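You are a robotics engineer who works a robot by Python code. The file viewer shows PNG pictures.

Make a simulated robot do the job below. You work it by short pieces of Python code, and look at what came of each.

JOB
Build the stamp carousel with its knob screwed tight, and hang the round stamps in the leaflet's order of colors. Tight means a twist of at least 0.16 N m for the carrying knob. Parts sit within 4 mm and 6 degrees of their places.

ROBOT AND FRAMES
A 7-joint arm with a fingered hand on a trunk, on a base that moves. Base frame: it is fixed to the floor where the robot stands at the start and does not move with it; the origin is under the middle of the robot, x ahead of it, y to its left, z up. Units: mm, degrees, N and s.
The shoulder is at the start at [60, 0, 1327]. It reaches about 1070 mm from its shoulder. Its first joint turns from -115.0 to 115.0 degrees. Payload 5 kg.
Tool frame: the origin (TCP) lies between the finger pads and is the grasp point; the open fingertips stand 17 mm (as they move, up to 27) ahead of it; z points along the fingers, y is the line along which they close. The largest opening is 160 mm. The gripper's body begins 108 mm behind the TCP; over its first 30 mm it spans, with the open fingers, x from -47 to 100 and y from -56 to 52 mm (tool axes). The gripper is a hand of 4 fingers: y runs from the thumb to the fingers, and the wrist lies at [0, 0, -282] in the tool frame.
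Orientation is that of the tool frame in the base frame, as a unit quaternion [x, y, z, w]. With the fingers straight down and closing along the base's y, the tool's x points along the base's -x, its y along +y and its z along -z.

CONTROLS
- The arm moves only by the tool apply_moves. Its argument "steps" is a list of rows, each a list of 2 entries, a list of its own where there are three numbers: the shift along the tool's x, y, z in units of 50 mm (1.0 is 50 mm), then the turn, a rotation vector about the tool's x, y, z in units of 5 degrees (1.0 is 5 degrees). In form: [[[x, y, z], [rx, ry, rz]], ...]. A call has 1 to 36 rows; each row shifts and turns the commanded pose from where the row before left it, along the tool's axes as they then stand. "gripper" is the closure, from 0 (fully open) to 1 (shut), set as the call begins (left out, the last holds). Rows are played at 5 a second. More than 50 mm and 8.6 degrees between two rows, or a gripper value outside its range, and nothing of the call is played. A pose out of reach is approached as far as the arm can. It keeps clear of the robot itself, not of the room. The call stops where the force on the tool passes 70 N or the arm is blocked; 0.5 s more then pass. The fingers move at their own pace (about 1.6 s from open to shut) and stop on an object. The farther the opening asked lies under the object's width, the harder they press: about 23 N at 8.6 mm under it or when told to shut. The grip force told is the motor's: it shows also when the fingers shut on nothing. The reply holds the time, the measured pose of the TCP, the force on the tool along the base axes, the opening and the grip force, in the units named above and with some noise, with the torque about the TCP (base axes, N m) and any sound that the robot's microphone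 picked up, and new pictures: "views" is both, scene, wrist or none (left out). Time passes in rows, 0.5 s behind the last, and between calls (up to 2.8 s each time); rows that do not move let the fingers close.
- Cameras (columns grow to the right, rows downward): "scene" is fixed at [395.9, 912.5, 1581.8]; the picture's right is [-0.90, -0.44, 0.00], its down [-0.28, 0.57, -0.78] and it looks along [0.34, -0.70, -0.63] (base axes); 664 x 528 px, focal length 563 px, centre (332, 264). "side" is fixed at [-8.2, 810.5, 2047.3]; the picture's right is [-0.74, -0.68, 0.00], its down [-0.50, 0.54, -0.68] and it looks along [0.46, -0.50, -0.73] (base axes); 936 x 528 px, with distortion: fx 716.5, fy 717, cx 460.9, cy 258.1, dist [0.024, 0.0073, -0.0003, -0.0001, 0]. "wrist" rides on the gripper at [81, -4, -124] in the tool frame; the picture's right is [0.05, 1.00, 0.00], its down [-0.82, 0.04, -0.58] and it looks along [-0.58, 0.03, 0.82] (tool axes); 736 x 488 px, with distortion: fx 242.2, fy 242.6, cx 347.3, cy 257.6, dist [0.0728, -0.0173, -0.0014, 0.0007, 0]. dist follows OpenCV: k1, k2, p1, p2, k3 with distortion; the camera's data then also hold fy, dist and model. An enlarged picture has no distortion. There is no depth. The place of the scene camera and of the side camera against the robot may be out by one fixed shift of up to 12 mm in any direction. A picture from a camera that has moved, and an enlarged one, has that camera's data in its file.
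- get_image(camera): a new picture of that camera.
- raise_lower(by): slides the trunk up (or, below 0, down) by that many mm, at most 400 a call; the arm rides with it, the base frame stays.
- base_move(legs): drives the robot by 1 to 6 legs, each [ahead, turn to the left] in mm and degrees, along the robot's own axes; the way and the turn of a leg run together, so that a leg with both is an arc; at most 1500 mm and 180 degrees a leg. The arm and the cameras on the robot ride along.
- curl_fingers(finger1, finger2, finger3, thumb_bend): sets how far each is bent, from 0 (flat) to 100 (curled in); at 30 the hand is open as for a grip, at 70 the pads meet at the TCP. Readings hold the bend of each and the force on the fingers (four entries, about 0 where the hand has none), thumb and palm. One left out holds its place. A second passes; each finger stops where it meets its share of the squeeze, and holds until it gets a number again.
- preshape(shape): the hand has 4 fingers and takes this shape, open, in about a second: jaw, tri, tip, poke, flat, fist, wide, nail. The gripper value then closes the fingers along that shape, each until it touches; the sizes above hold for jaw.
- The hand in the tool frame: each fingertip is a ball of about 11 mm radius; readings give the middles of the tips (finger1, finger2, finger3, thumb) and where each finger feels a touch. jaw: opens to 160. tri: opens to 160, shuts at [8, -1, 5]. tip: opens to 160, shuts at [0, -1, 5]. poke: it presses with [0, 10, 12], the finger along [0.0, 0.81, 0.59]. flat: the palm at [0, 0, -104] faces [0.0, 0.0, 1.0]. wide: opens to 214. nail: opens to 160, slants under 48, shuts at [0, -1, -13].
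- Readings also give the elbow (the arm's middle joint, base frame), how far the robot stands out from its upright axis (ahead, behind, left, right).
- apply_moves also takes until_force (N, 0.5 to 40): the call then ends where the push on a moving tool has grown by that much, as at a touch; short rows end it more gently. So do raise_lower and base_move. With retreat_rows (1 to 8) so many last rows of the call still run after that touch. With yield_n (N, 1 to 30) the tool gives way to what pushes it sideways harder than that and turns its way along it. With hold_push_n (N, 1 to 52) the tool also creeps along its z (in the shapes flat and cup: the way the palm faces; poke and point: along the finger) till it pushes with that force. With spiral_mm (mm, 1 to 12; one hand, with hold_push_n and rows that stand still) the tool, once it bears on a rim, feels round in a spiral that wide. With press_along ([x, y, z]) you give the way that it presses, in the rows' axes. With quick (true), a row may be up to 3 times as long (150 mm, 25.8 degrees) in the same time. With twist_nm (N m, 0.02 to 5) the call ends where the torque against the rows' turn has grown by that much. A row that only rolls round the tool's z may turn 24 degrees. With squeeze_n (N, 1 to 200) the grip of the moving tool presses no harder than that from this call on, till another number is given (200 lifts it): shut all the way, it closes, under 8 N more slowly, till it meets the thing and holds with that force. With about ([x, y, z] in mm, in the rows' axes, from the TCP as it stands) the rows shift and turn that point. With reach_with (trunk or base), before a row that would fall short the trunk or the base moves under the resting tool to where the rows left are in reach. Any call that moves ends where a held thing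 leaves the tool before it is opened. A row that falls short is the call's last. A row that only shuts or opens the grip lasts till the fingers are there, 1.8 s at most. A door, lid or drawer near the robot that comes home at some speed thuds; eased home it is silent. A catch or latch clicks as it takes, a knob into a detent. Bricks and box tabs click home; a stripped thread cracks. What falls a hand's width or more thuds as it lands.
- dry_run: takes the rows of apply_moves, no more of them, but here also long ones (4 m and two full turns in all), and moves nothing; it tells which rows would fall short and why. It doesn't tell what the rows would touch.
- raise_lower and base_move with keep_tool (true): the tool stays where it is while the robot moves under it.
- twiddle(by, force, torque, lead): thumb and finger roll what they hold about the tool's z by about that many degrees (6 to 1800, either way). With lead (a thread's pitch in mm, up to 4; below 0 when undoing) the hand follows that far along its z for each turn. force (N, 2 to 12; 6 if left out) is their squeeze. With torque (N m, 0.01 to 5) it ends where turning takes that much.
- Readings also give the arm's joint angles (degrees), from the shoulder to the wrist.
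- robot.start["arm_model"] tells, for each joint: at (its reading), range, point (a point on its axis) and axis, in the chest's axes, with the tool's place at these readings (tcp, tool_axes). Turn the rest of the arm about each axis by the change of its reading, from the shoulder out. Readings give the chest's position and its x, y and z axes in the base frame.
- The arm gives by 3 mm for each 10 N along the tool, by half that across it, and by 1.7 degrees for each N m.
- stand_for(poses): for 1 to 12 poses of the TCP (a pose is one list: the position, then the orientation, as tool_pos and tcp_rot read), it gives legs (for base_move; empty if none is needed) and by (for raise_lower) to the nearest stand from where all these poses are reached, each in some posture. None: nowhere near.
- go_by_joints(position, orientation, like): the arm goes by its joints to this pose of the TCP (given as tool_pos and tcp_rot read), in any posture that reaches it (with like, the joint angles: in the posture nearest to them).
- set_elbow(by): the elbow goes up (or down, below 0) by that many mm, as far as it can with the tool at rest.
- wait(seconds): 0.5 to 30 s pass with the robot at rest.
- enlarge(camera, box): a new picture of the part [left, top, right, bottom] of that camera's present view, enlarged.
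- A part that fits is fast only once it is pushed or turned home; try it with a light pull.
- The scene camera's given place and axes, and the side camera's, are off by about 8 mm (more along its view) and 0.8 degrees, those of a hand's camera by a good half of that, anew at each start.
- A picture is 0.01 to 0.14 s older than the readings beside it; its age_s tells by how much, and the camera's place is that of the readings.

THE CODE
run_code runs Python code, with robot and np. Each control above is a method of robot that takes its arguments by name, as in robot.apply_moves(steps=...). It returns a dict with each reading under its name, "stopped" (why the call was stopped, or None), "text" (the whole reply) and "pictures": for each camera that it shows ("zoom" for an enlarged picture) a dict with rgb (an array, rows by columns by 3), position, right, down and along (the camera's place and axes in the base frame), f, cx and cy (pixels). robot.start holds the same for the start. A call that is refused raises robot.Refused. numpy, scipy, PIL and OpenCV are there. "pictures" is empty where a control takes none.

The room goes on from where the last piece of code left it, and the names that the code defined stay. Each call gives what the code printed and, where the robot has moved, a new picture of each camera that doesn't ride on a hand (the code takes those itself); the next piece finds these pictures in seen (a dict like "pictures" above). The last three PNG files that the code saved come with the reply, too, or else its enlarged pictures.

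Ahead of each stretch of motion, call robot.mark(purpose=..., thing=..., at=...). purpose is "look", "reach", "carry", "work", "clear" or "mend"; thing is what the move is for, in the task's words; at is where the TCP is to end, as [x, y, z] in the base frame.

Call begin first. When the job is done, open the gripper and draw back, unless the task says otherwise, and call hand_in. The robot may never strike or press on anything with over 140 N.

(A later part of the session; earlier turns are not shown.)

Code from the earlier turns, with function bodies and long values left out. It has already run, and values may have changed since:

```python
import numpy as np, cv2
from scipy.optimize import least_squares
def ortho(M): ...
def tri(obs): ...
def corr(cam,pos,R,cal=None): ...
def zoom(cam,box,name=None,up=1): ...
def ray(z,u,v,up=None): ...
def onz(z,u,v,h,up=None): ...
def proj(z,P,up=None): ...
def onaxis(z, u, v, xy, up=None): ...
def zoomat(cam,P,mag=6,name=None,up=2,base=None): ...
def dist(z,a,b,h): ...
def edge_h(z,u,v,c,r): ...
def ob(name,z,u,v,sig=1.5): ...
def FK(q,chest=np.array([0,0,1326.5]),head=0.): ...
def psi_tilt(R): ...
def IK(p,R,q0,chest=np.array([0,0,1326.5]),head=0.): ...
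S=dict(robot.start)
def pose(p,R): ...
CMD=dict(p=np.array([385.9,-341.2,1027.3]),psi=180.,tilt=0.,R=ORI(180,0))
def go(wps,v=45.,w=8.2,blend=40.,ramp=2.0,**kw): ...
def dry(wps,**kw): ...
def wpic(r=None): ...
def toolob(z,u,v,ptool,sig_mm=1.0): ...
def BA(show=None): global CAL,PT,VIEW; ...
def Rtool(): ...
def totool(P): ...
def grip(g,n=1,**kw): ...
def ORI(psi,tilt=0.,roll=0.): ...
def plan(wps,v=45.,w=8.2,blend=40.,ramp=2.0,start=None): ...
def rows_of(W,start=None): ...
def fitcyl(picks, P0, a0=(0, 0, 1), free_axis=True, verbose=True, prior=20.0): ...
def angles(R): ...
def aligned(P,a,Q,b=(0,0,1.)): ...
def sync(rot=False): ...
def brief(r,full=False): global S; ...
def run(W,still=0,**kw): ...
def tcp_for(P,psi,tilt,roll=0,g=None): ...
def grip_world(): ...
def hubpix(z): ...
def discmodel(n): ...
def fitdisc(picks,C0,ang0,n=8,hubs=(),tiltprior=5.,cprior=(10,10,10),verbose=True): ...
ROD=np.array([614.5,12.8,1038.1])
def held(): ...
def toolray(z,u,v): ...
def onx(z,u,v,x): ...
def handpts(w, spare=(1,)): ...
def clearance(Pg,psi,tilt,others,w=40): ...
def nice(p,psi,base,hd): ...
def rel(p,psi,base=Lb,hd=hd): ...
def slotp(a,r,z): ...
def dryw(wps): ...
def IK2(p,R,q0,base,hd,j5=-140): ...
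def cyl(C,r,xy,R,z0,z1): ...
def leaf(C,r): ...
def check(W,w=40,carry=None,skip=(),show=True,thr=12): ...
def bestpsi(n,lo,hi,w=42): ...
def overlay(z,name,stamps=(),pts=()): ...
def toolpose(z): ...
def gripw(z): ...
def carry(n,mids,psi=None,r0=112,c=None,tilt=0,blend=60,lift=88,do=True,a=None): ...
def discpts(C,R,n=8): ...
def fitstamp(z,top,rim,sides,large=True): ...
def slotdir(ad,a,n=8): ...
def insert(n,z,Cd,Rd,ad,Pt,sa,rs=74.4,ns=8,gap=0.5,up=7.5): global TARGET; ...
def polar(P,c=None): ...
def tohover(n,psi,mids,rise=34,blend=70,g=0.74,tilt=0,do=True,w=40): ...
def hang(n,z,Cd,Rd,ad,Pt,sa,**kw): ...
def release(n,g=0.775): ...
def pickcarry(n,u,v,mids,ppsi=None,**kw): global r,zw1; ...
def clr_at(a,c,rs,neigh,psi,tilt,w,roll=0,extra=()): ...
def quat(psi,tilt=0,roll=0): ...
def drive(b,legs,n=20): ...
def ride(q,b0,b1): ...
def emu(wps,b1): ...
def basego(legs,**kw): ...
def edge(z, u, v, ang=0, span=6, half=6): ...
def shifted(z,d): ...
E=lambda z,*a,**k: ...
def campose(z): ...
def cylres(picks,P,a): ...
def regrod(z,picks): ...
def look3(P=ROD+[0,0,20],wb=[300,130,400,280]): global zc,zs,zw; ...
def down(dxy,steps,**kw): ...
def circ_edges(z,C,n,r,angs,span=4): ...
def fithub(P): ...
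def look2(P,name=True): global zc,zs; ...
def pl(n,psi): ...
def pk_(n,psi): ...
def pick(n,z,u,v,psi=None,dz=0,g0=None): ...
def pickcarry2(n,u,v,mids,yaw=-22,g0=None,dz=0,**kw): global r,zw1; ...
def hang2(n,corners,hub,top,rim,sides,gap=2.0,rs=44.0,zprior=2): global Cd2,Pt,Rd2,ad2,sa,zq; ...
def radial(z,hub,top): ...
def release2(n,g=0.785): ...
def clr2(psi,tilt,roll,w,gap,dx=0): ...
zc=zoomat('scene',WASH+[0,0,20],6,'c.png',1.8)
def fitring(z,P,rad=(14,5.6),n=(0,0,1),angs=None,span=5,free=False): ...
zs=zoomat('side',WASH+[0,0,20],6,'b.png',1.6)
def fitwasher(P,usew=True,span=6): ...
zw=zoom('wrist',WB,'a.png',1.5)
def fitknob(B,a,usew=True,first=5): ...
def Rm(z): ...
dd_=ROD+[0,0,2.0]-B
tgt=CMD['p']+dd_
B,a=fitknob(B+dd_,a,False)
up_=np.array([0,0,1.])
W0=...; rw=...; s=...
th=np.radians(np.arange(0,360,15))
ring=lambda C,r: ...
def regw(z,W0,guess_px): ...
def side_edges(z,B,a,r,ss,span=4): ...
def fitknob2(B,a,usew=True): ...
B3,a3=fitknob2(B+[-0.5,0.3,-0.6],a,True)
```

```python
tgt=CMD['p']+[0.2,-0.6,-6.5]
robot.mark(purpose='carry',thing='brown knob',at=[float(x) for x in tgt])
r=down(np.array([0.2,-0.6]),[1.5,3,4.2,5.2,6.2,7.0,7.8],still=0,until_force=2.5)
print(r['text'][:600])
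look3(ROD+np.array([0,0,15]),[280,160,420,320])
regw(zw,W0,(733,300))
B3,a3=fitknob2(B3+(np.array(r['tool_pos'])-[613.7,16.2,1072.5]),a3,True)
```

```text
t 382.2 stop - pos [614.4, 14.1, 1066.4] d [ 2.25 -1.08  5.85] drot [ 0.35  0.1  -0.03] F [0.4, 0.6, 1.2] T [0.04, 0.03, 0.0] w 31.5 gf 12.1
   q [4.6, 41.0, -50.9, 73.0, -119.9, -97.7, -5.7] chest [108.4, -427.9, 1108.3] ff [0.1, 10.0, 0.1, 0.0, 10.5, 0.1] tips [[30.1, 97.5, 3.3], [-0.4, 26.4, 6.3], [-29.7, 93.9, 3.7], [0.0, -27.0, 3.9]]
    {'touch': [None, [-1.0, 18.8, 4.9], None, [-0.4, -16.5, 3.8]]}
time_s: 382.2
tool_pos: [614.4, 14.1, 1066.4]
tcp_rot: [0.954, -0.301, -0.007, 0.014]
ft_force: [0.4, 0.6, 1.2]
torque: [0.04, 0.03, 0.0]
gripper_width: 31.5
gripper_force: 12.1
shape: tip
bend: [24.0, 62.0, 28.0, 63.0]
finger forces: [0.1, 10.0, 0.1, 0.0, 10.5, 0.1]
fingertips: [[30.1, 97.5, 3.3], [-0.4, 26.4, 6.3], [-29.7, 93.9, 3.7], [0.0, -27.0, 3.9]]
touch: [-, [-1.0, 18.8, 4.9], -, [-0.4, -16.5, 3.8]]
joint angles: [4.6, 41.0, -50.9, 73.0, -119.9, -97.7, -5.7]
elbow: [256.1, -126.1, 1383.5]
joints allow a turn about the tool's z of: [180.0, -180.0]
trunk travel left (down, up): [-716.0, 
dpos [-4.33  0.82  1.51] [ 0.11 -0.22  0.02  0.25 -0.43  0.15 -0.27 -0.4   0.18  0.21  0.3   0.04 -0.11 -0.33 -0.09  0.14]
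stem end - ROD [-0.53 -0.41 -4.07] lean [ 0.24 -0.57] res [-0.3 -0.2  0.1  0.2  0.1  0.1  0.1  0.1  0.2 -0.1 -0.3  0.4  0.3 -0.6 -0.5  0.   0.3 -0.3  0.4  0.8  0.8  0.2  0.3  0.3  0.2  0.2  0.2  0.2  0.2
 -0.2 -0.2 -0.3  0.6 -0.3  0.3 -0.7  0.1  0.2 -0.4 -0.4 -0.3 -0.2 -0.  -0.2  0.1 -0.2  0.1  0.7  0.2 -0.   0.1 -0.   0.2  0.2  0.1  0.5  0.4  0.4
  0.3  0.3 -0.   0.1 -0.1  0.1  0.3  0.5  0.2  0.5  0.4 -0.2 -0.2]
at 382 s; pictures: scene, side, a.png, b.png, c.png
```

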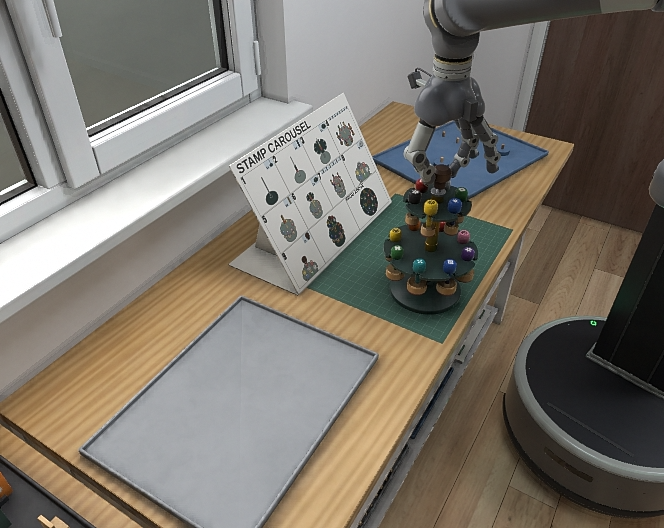

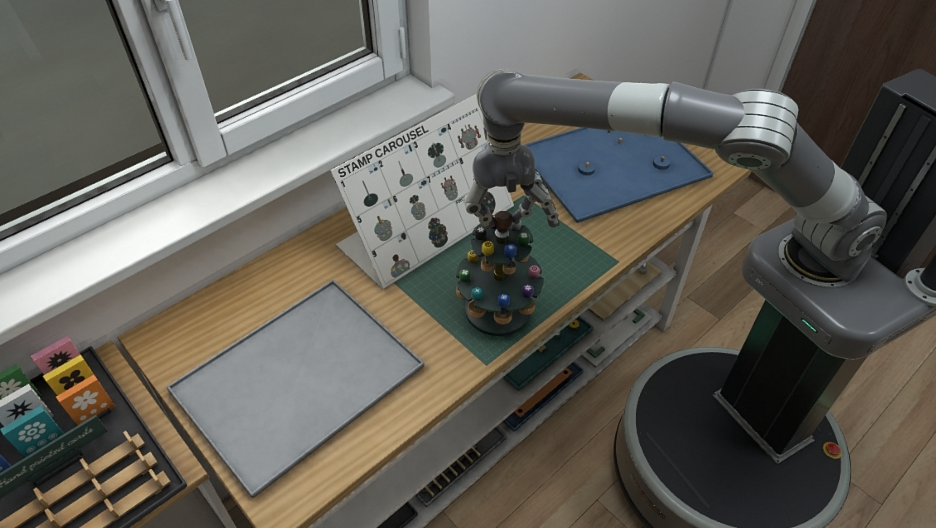

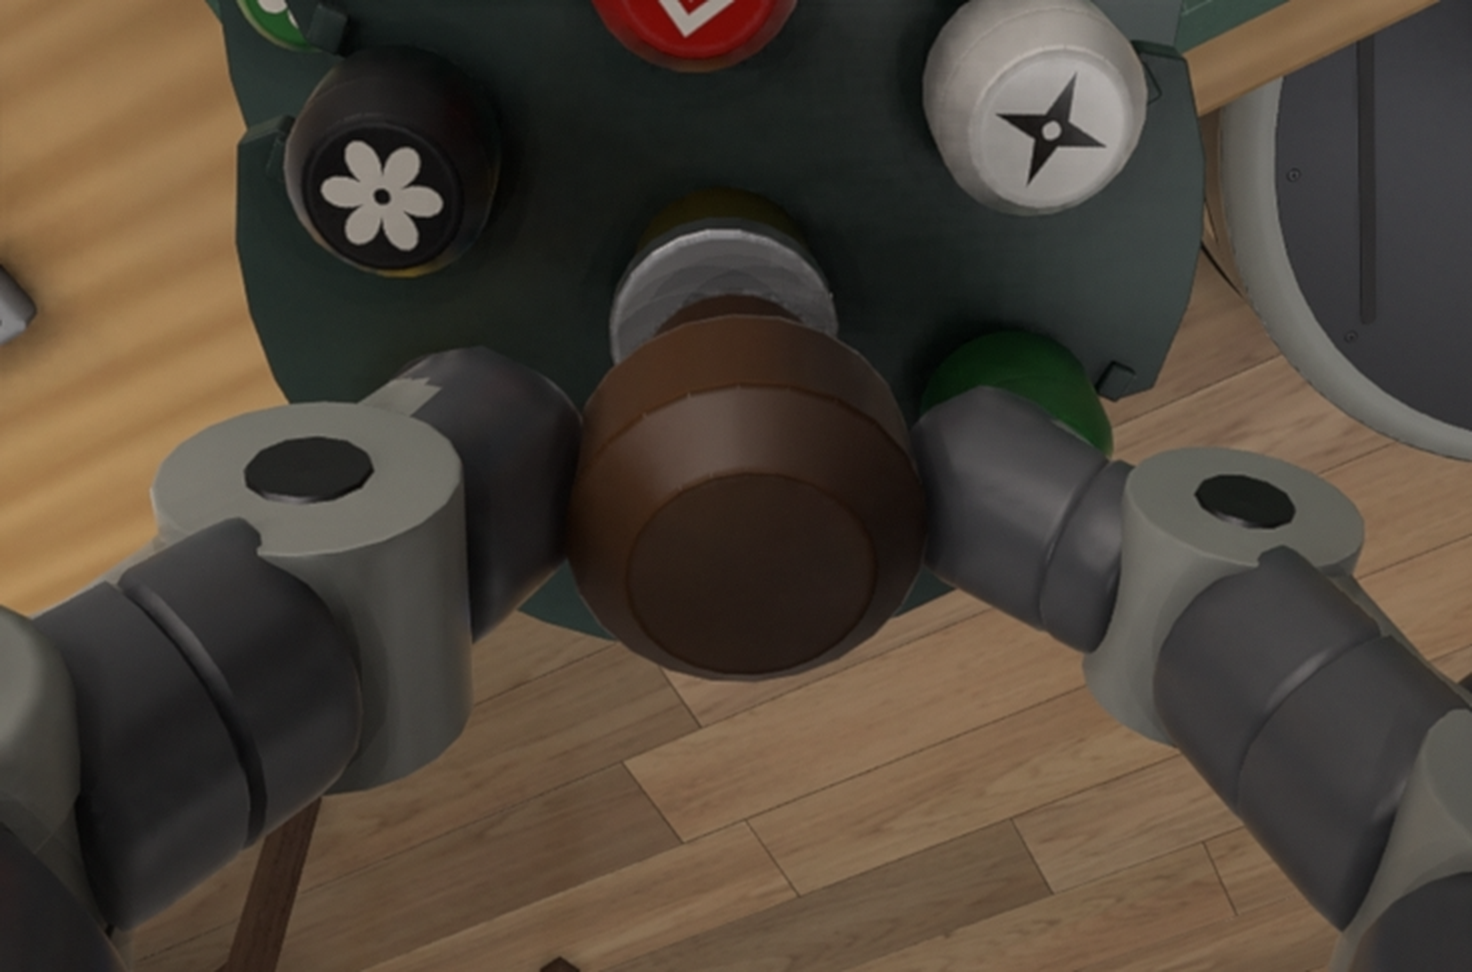

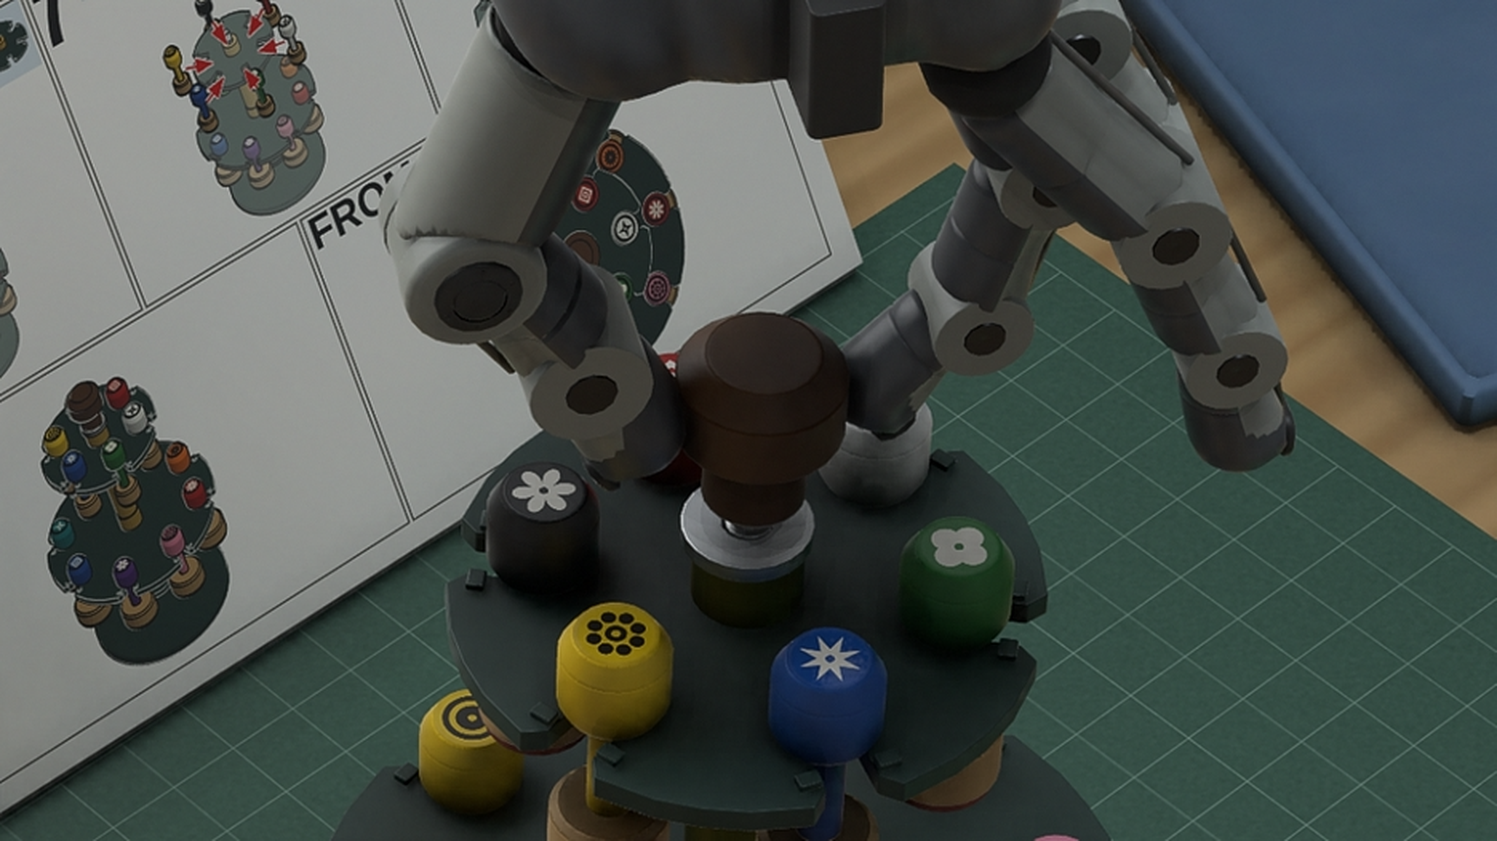

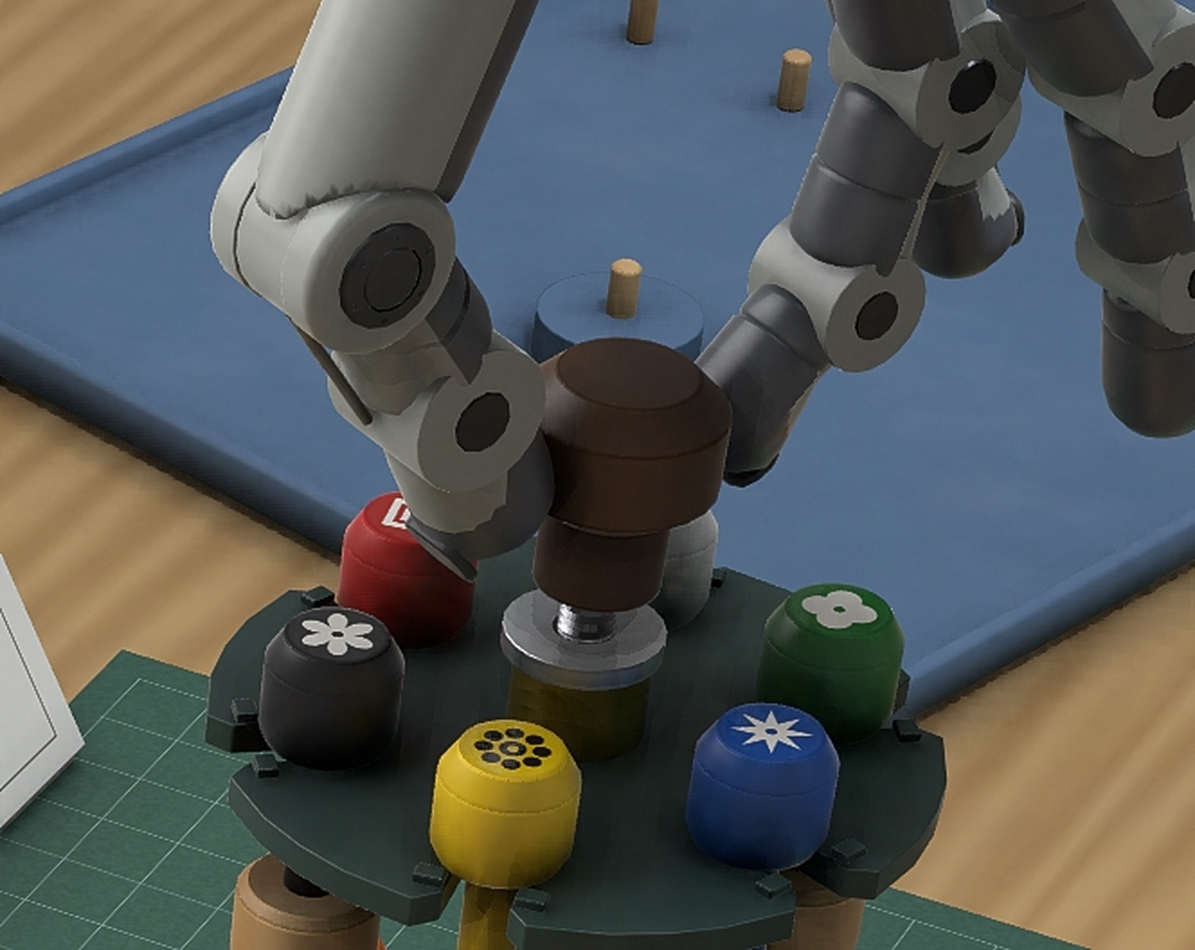

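```python
Bk0,ak0=fitknob2(B3,a3,False)
robot.mark(purpose='work',thing='brown knob',at=[float(x) for x in np.array(S['tool_pos'])-[0,0,1.5]])
r=robot.twiddle(by=360,force=6,torque=0.1,lead=1.5); brief(r,True)
look3(ROD+np.array([0,0,15]),[280,160,420,320])
Bk1,ak1=fitknob2(Bk0-[0,0,1.],ak0,False)
```

```text
stem end - ROD [-0.63 -0.26 -4.17] lean [-0.98  1.1 ] res [-0.3 -0.2 -0.2 -0.2 -0.2 -0.2 -0.2  0.2  0.2  0.2  0.2  0.3  0.1  0.  -0.7  0.1  0.1  0.5 -0.4 -0.4 -0.3  0.1  0.   0.   0.3 -0.2 -0.2  0.   0.
 -0.1  0.7 -0.2  0.1  0.   0.1  0.1  0.2  0.4  0.4 -0.1 -0.3 -0.4 -0.2  0.3 -0.1 -0.1 -0.  -0.2  0.   0.4]
t 410.0 stop - pos [612.6, 15.1, 1063.6] d [ 0.45 -0.08  3.05] drot [ 0.13  0.17 -0.28] F [0.8, -0.1, -0.3] T [-0.02, -0.03, 0.0] w 42.4 gf 0.1
   q [4.1, 41.8, -52.0, 73.0, -118.8, -98.2, -5.6] chest [108.3, -427.9, 1108.3] ff [0.0, 0.1, 0.1, 0.0, 0.0, 0.0] tips [[30.3, 123.8, -14.4], [-0.4, 32.4, 7.3], [-29.3, 120.2, -11.5], [0.0, -33.7, 4.4]]
    {'mean force': [-0.12, -0.37, 0.23], 'fingers rolled': 360.0, 'strokes': 4}
time_s: 410.0
tool_pos: [612.6, 15.1, 1063.6]
tcp_rot: [0.953, -0.303, -0.007, 0.016]
ft_force: [0.8, -0.1, -0.3]
mean force: [-0.12, -0.37, 0.23]
torque: [-0.02, -0.03, 0.0]
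gripper_width: 42.4
gripper_force: 0.1
shape: tip
bend: [2.0, 59.0, 4.0, 59.0]
finger forces: [0.0, 0.1, 0.1, 0.0, 0.0, 0.0]
fingertips: [[30.3, 123.8, -14.4], [-0.4, 32.4, 7.3], [-29.3, 120.2, -11.5], [0.0, -33.7, 4.4]]
joint angles: [4.1, 41.8, -52.0, 73.0, -118.8, -98.2, -5.6]
elbow: [257.3, -122.3, 1383.7]
trunk travel left (down, up): [-717.0, 273.0]
robot x, y, heading: [107.6, -429.3, 73.1]
stands out: [659.0, 302.0, 345.0, 461.0]
chest position: [108.3, -427.9, 1108.3]
chest axes: [[0.2946, 0.9556, -0.0001], [-0.9556, 0.2946, 0.0], [0.0001, 0.0001, 1.0]]
fingers rolled: 360.0
strokes: 4
stem end - ROD [-0.78  1.65 -4.88] lean [-1.6   1.13] res [ 0.1  0.2 -0.7 -0.5  0.2  0.2  0.2  0.3 -0.  -0.4 -0.1 -0.1 -0.7 -0.1  0.3 -0.5 -0.3  0.1 -0.1  0.7  0.4 -0.4 -0.1  0.1 -0.   0.1  0.4  0.4  0.4
  0.5  0.7 -0.   0.4  0.1  0.1  0.2  0.2  0.1  0.4 -0.3 -0.4 -0.4 -0.1  0.1 -0.1  0.2 -0.5  0.3 -0.5  0.3]
at 410 s; pictures: scene, side, a.png, b.png, c.png
```

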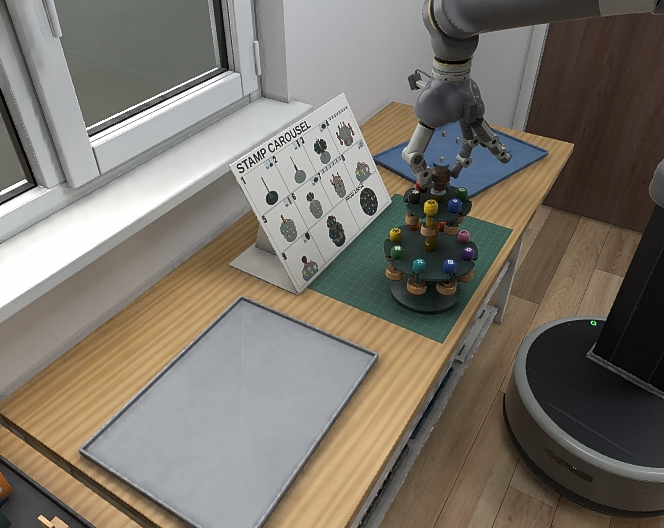

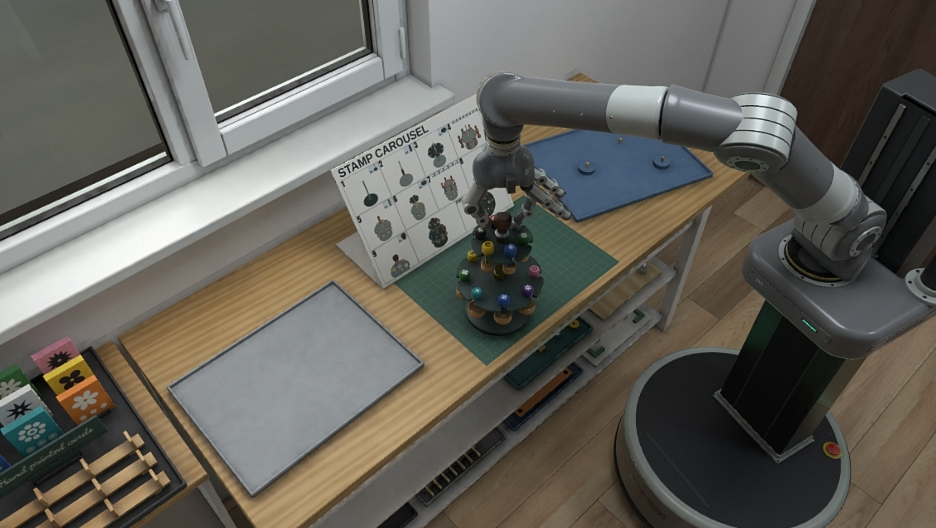

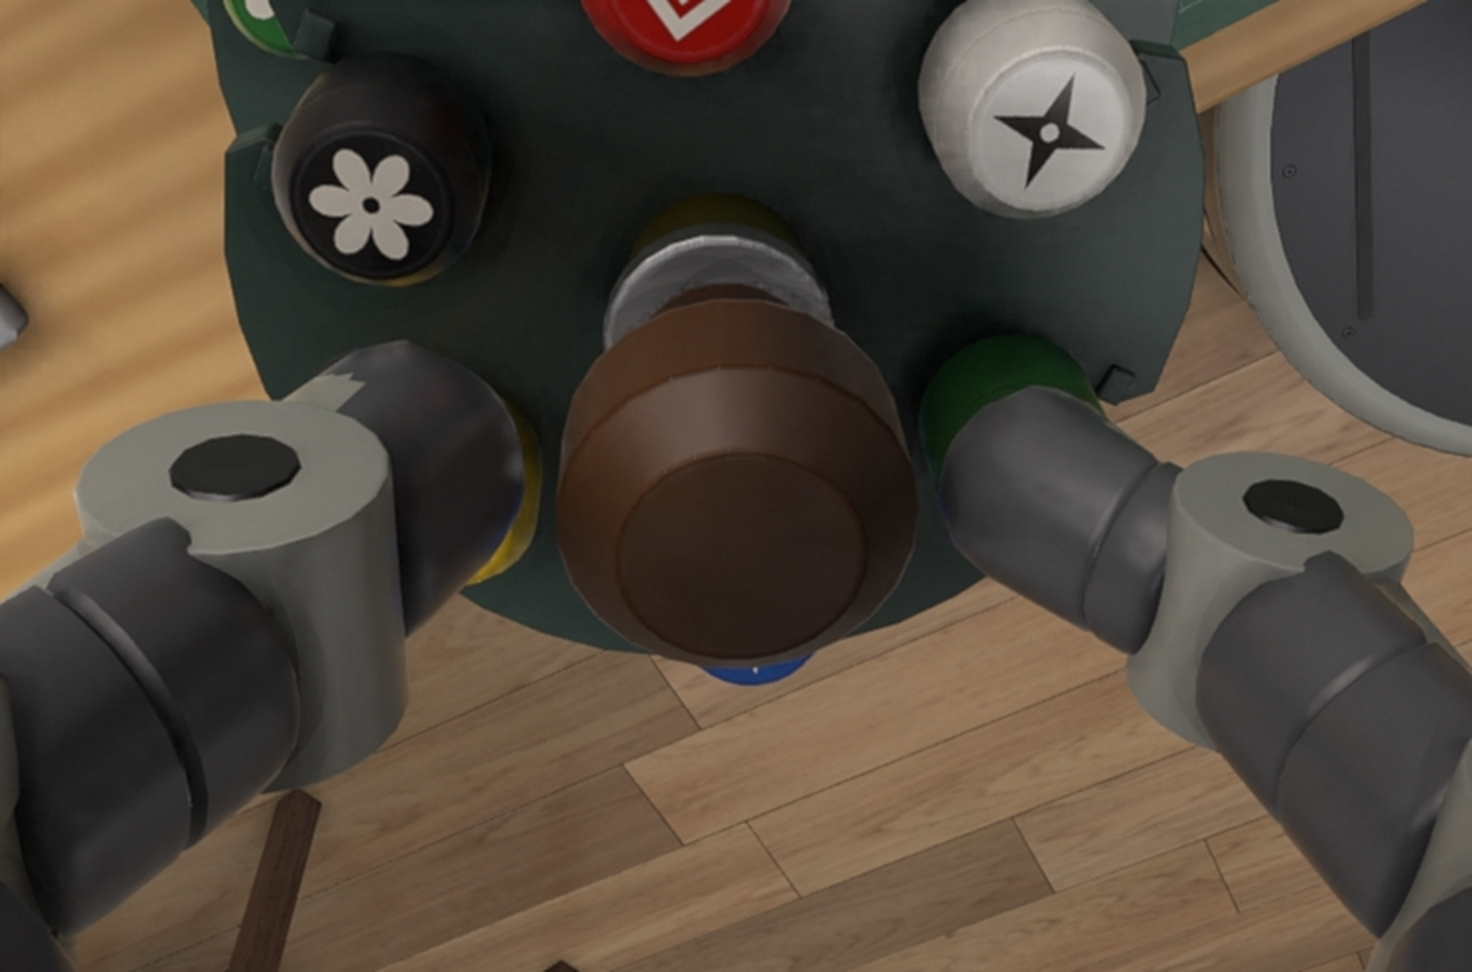

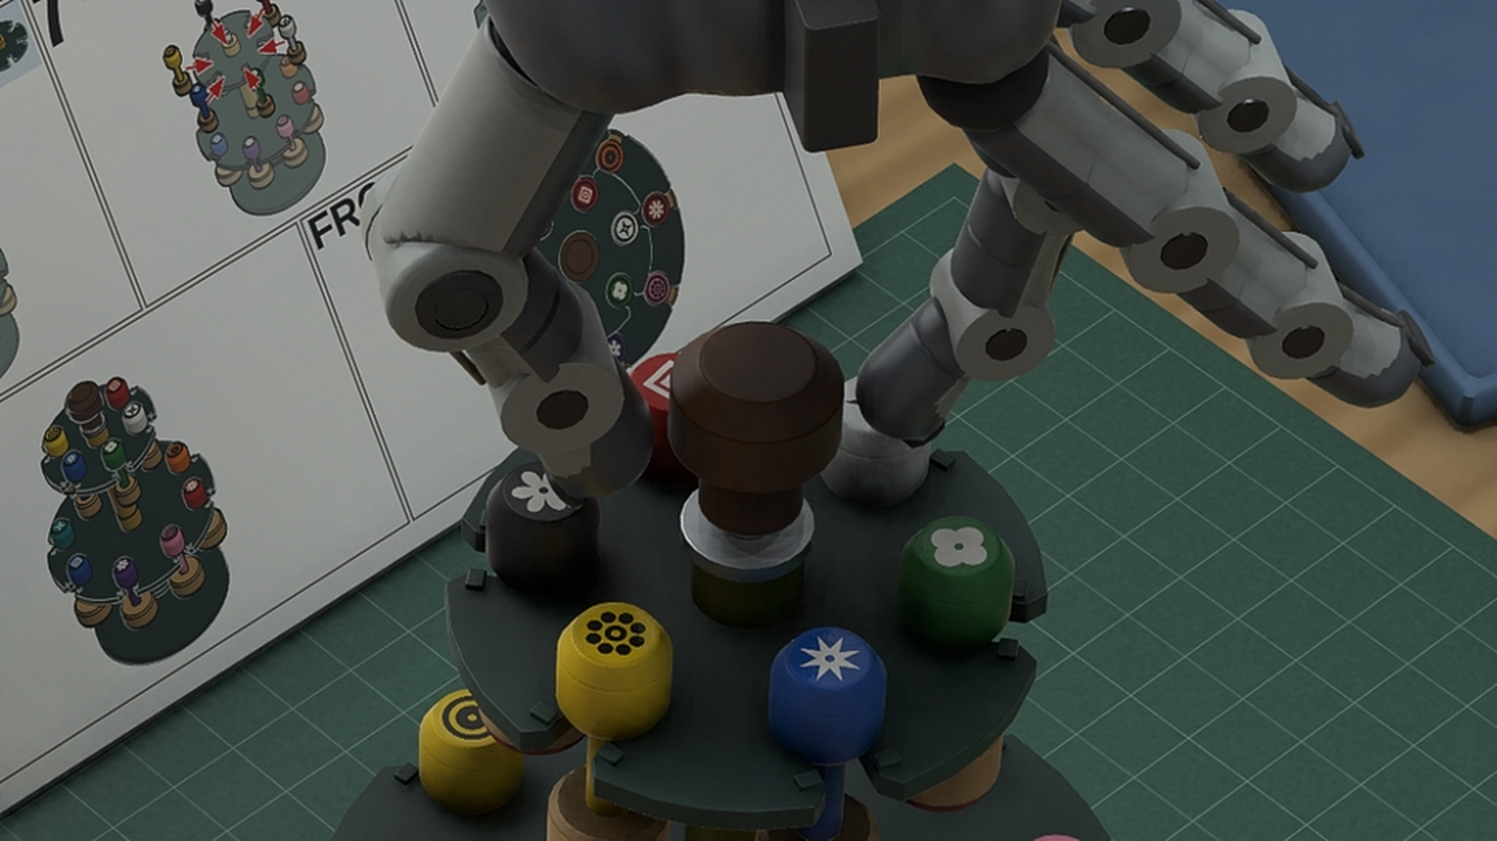

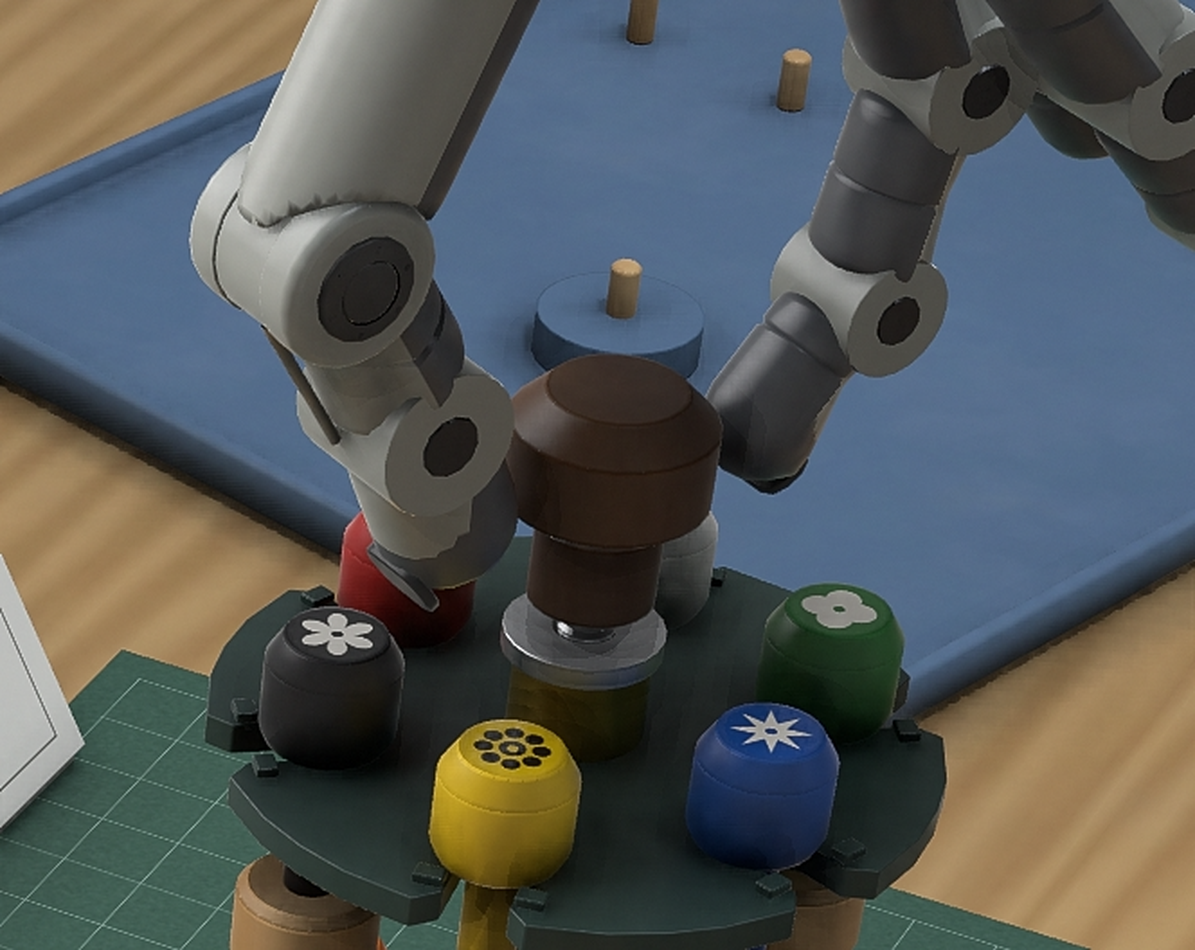

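```python
def knobz(zb,H=40.):
    x=np.array([zb,zb+H,10.7,11.7])
    for it in range(3):
        sp=6 if it==0 else 3; pb=[];pt=[]
        for z,b in ((zc,104),(zs,128)):
            pb+=[(z,*q) for q in circ_edges(z,ROD+[0,0,x[0]],up_,x[2],np.arange(b-70,b+71,14),span=sp)]
            pt+=[(z,*q) for q in circ_edges(z,ROD+[0,0,x[1]],up_,x[3],np.arange(0,360,20),span=sp)]
        f=lambda x:np.r_[cylres([(*p,'rim',x[2],x[0]) for p in pb],ROD,up_),cylres([(*p,'rim',x[3],x[1]) for p in pt],ROD,up_)]
        s=least_squares(f,x,loss='soft_l1',f_scale=0.2); x=s.x
    print('stem end, top (over ROD), radii',x,'rms',np.sqrt(np.mean(s.fun**2))); return x
xk=knobz(-5.5)
overlay(zs,'b.png',pts=ring(ROD+[0,0,xk[0]],xk[2])+ring(ROD+[0,0,xk[1]],xk[3]))
overlay(zc,'c.png',pts=ring(ROD+[0,0,xk[0]],xk[2])+ring(ROD+[0,0,xk[1]],xk[3]))
```

```text
stem end, top (over ROD), radii [-7.39 32.69 10.86 11.92] rms 0.2081146855931287
at 410 s; pictures: b.png, c.png
```

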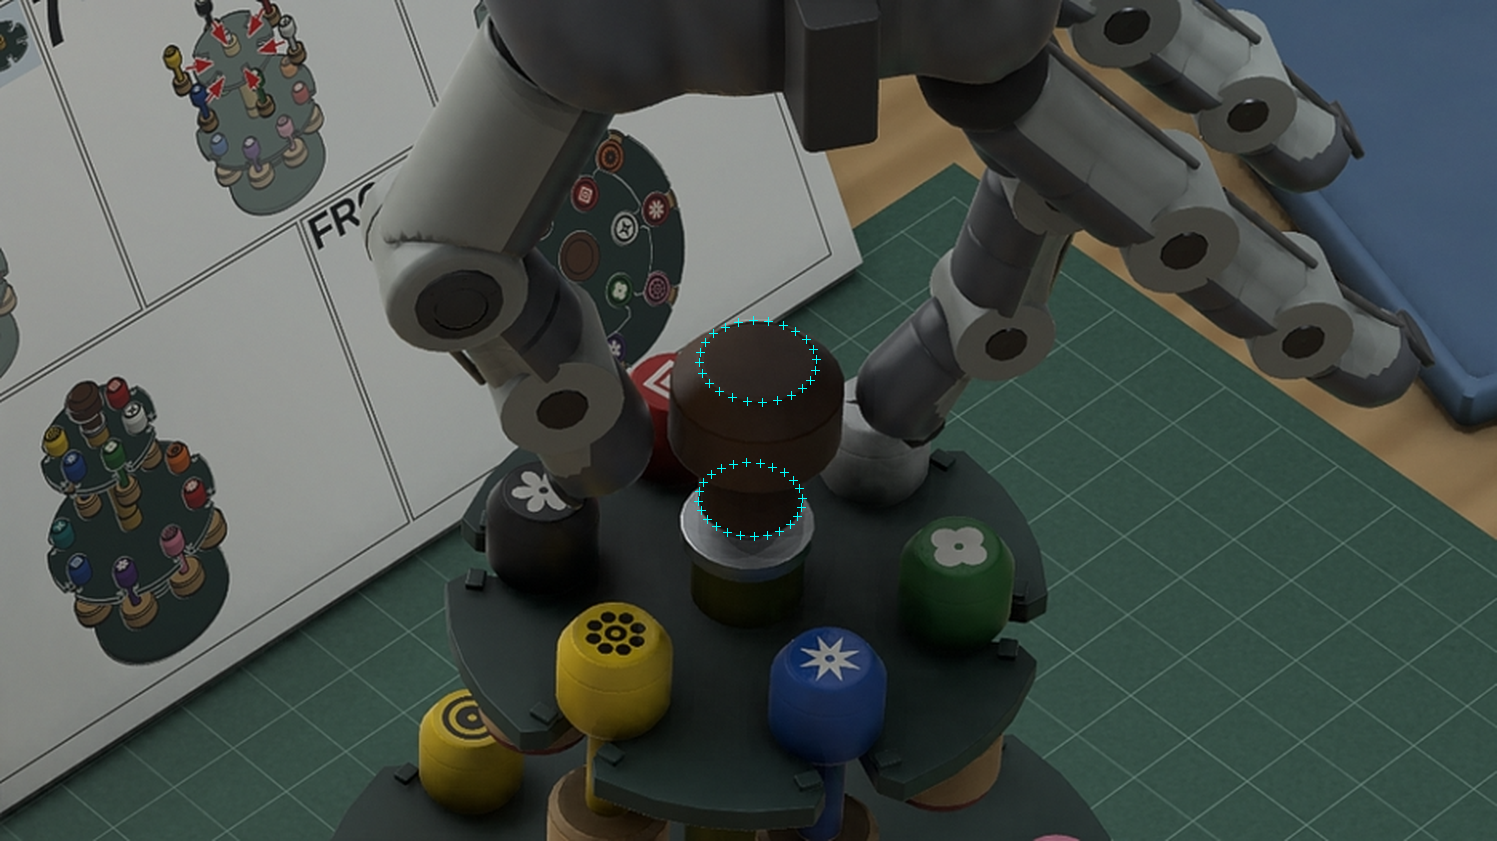

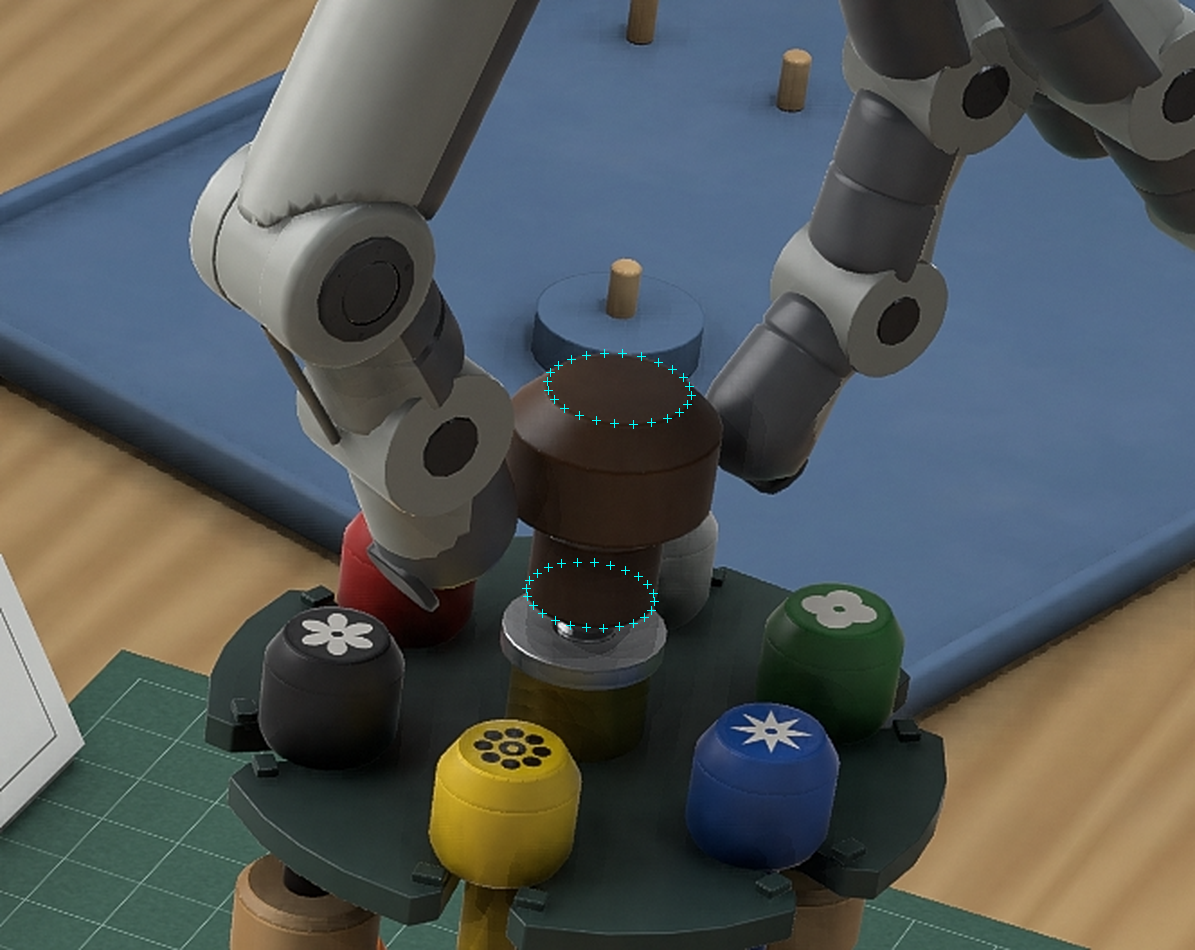

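```python
robot.mark(purpose='work',thing='brown knob',at=[float(x) for x in np.array(S['tool_pos'])-[0,0,6]])
r=robot.twiddle(by=1800,force=6,torque=0.1,lead=1.5); brief(r,True)
look3(ROD+np.array([0,0,15]),[280,160,420,320])
xk=knobz(-12.8)
```

```text
t 471.3 stop - pos [614.2, 14.0, 1057.5] d [ 2.05 -1.18 -3.05] drot [  -2.46   -3.73 -161.49] F [0.3, -0.2, 0.0] T [0.01, -0.03, 0.04] w 42.4 gf 0.0
   q [-2.2, 48.7, -67.0, 74.4, -104.8, -102.6, 150.4] chest [108.3, -427.9, 1108.3] ff [0.0, 0.0, 0.0, 0.0, 0.0, 0.0] tips [[30.5, 122.9, -13.0], [-0.4, 32.4, 6.4], [-30.1, 121.9, -11.9], [0.0, -33.7, 4.4]]
    {'mean force': [-0.4, 0.0, 0.15], 'fingers rolled': 1060.0, 'strokes': 7}
time_s: 471.3
tool_pos: [614.2, 14.0, 1057.5]
tcp_rot: [0.144, 0.99, -0.009, -0.005]
ft_force: [0.3, -0.2, 0.0]
mean force: [-0.4, 0.0, 0.15]
torque: [0.01, -0.03, 0.04]
gripper_width: 42.4
gripper_force: 0.0
shape: tip
bend: [2.0, 59.0, 3.0, 60.0]
finger forces: [0.0, 0.0, 0.0, 0.0, 0.0, 0.0]
fingertips: [[30.5, 122.9, -13.0], [-0.4, 32.4, 6.4], [-30.1, 121.9, -11.9], [0.0, -33.7, 4.4]]
joint angles: [-2.2, 48.7, -67.0, 74.4, -104.8, -102.6, 150.4]
elbow: [239.2, -88.7, 1354.2]
trunk travel left (down, up): [-717.0, 273.0]
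robot x, y, heading: [107.6, -429.3, 73.1]
stands out: [710.0, 302.0, 345.0, 422.0]
chest position: [108.3, -427.9, 1108.3]
chest axes: [[0.2946, 0.9556, -0.0001], [-0.9556, 0.2946, 0.0], [0.0001, 0.0001, 1.0]]
fingers rolled: 1060.0
strokes: 7
stem end, top (over ROD), radii [-11.67  28.3   10.8   11.78] rms 0.20007681439161837
at 471 s; pictures: scene, side, a.png, b.png, c.png
```

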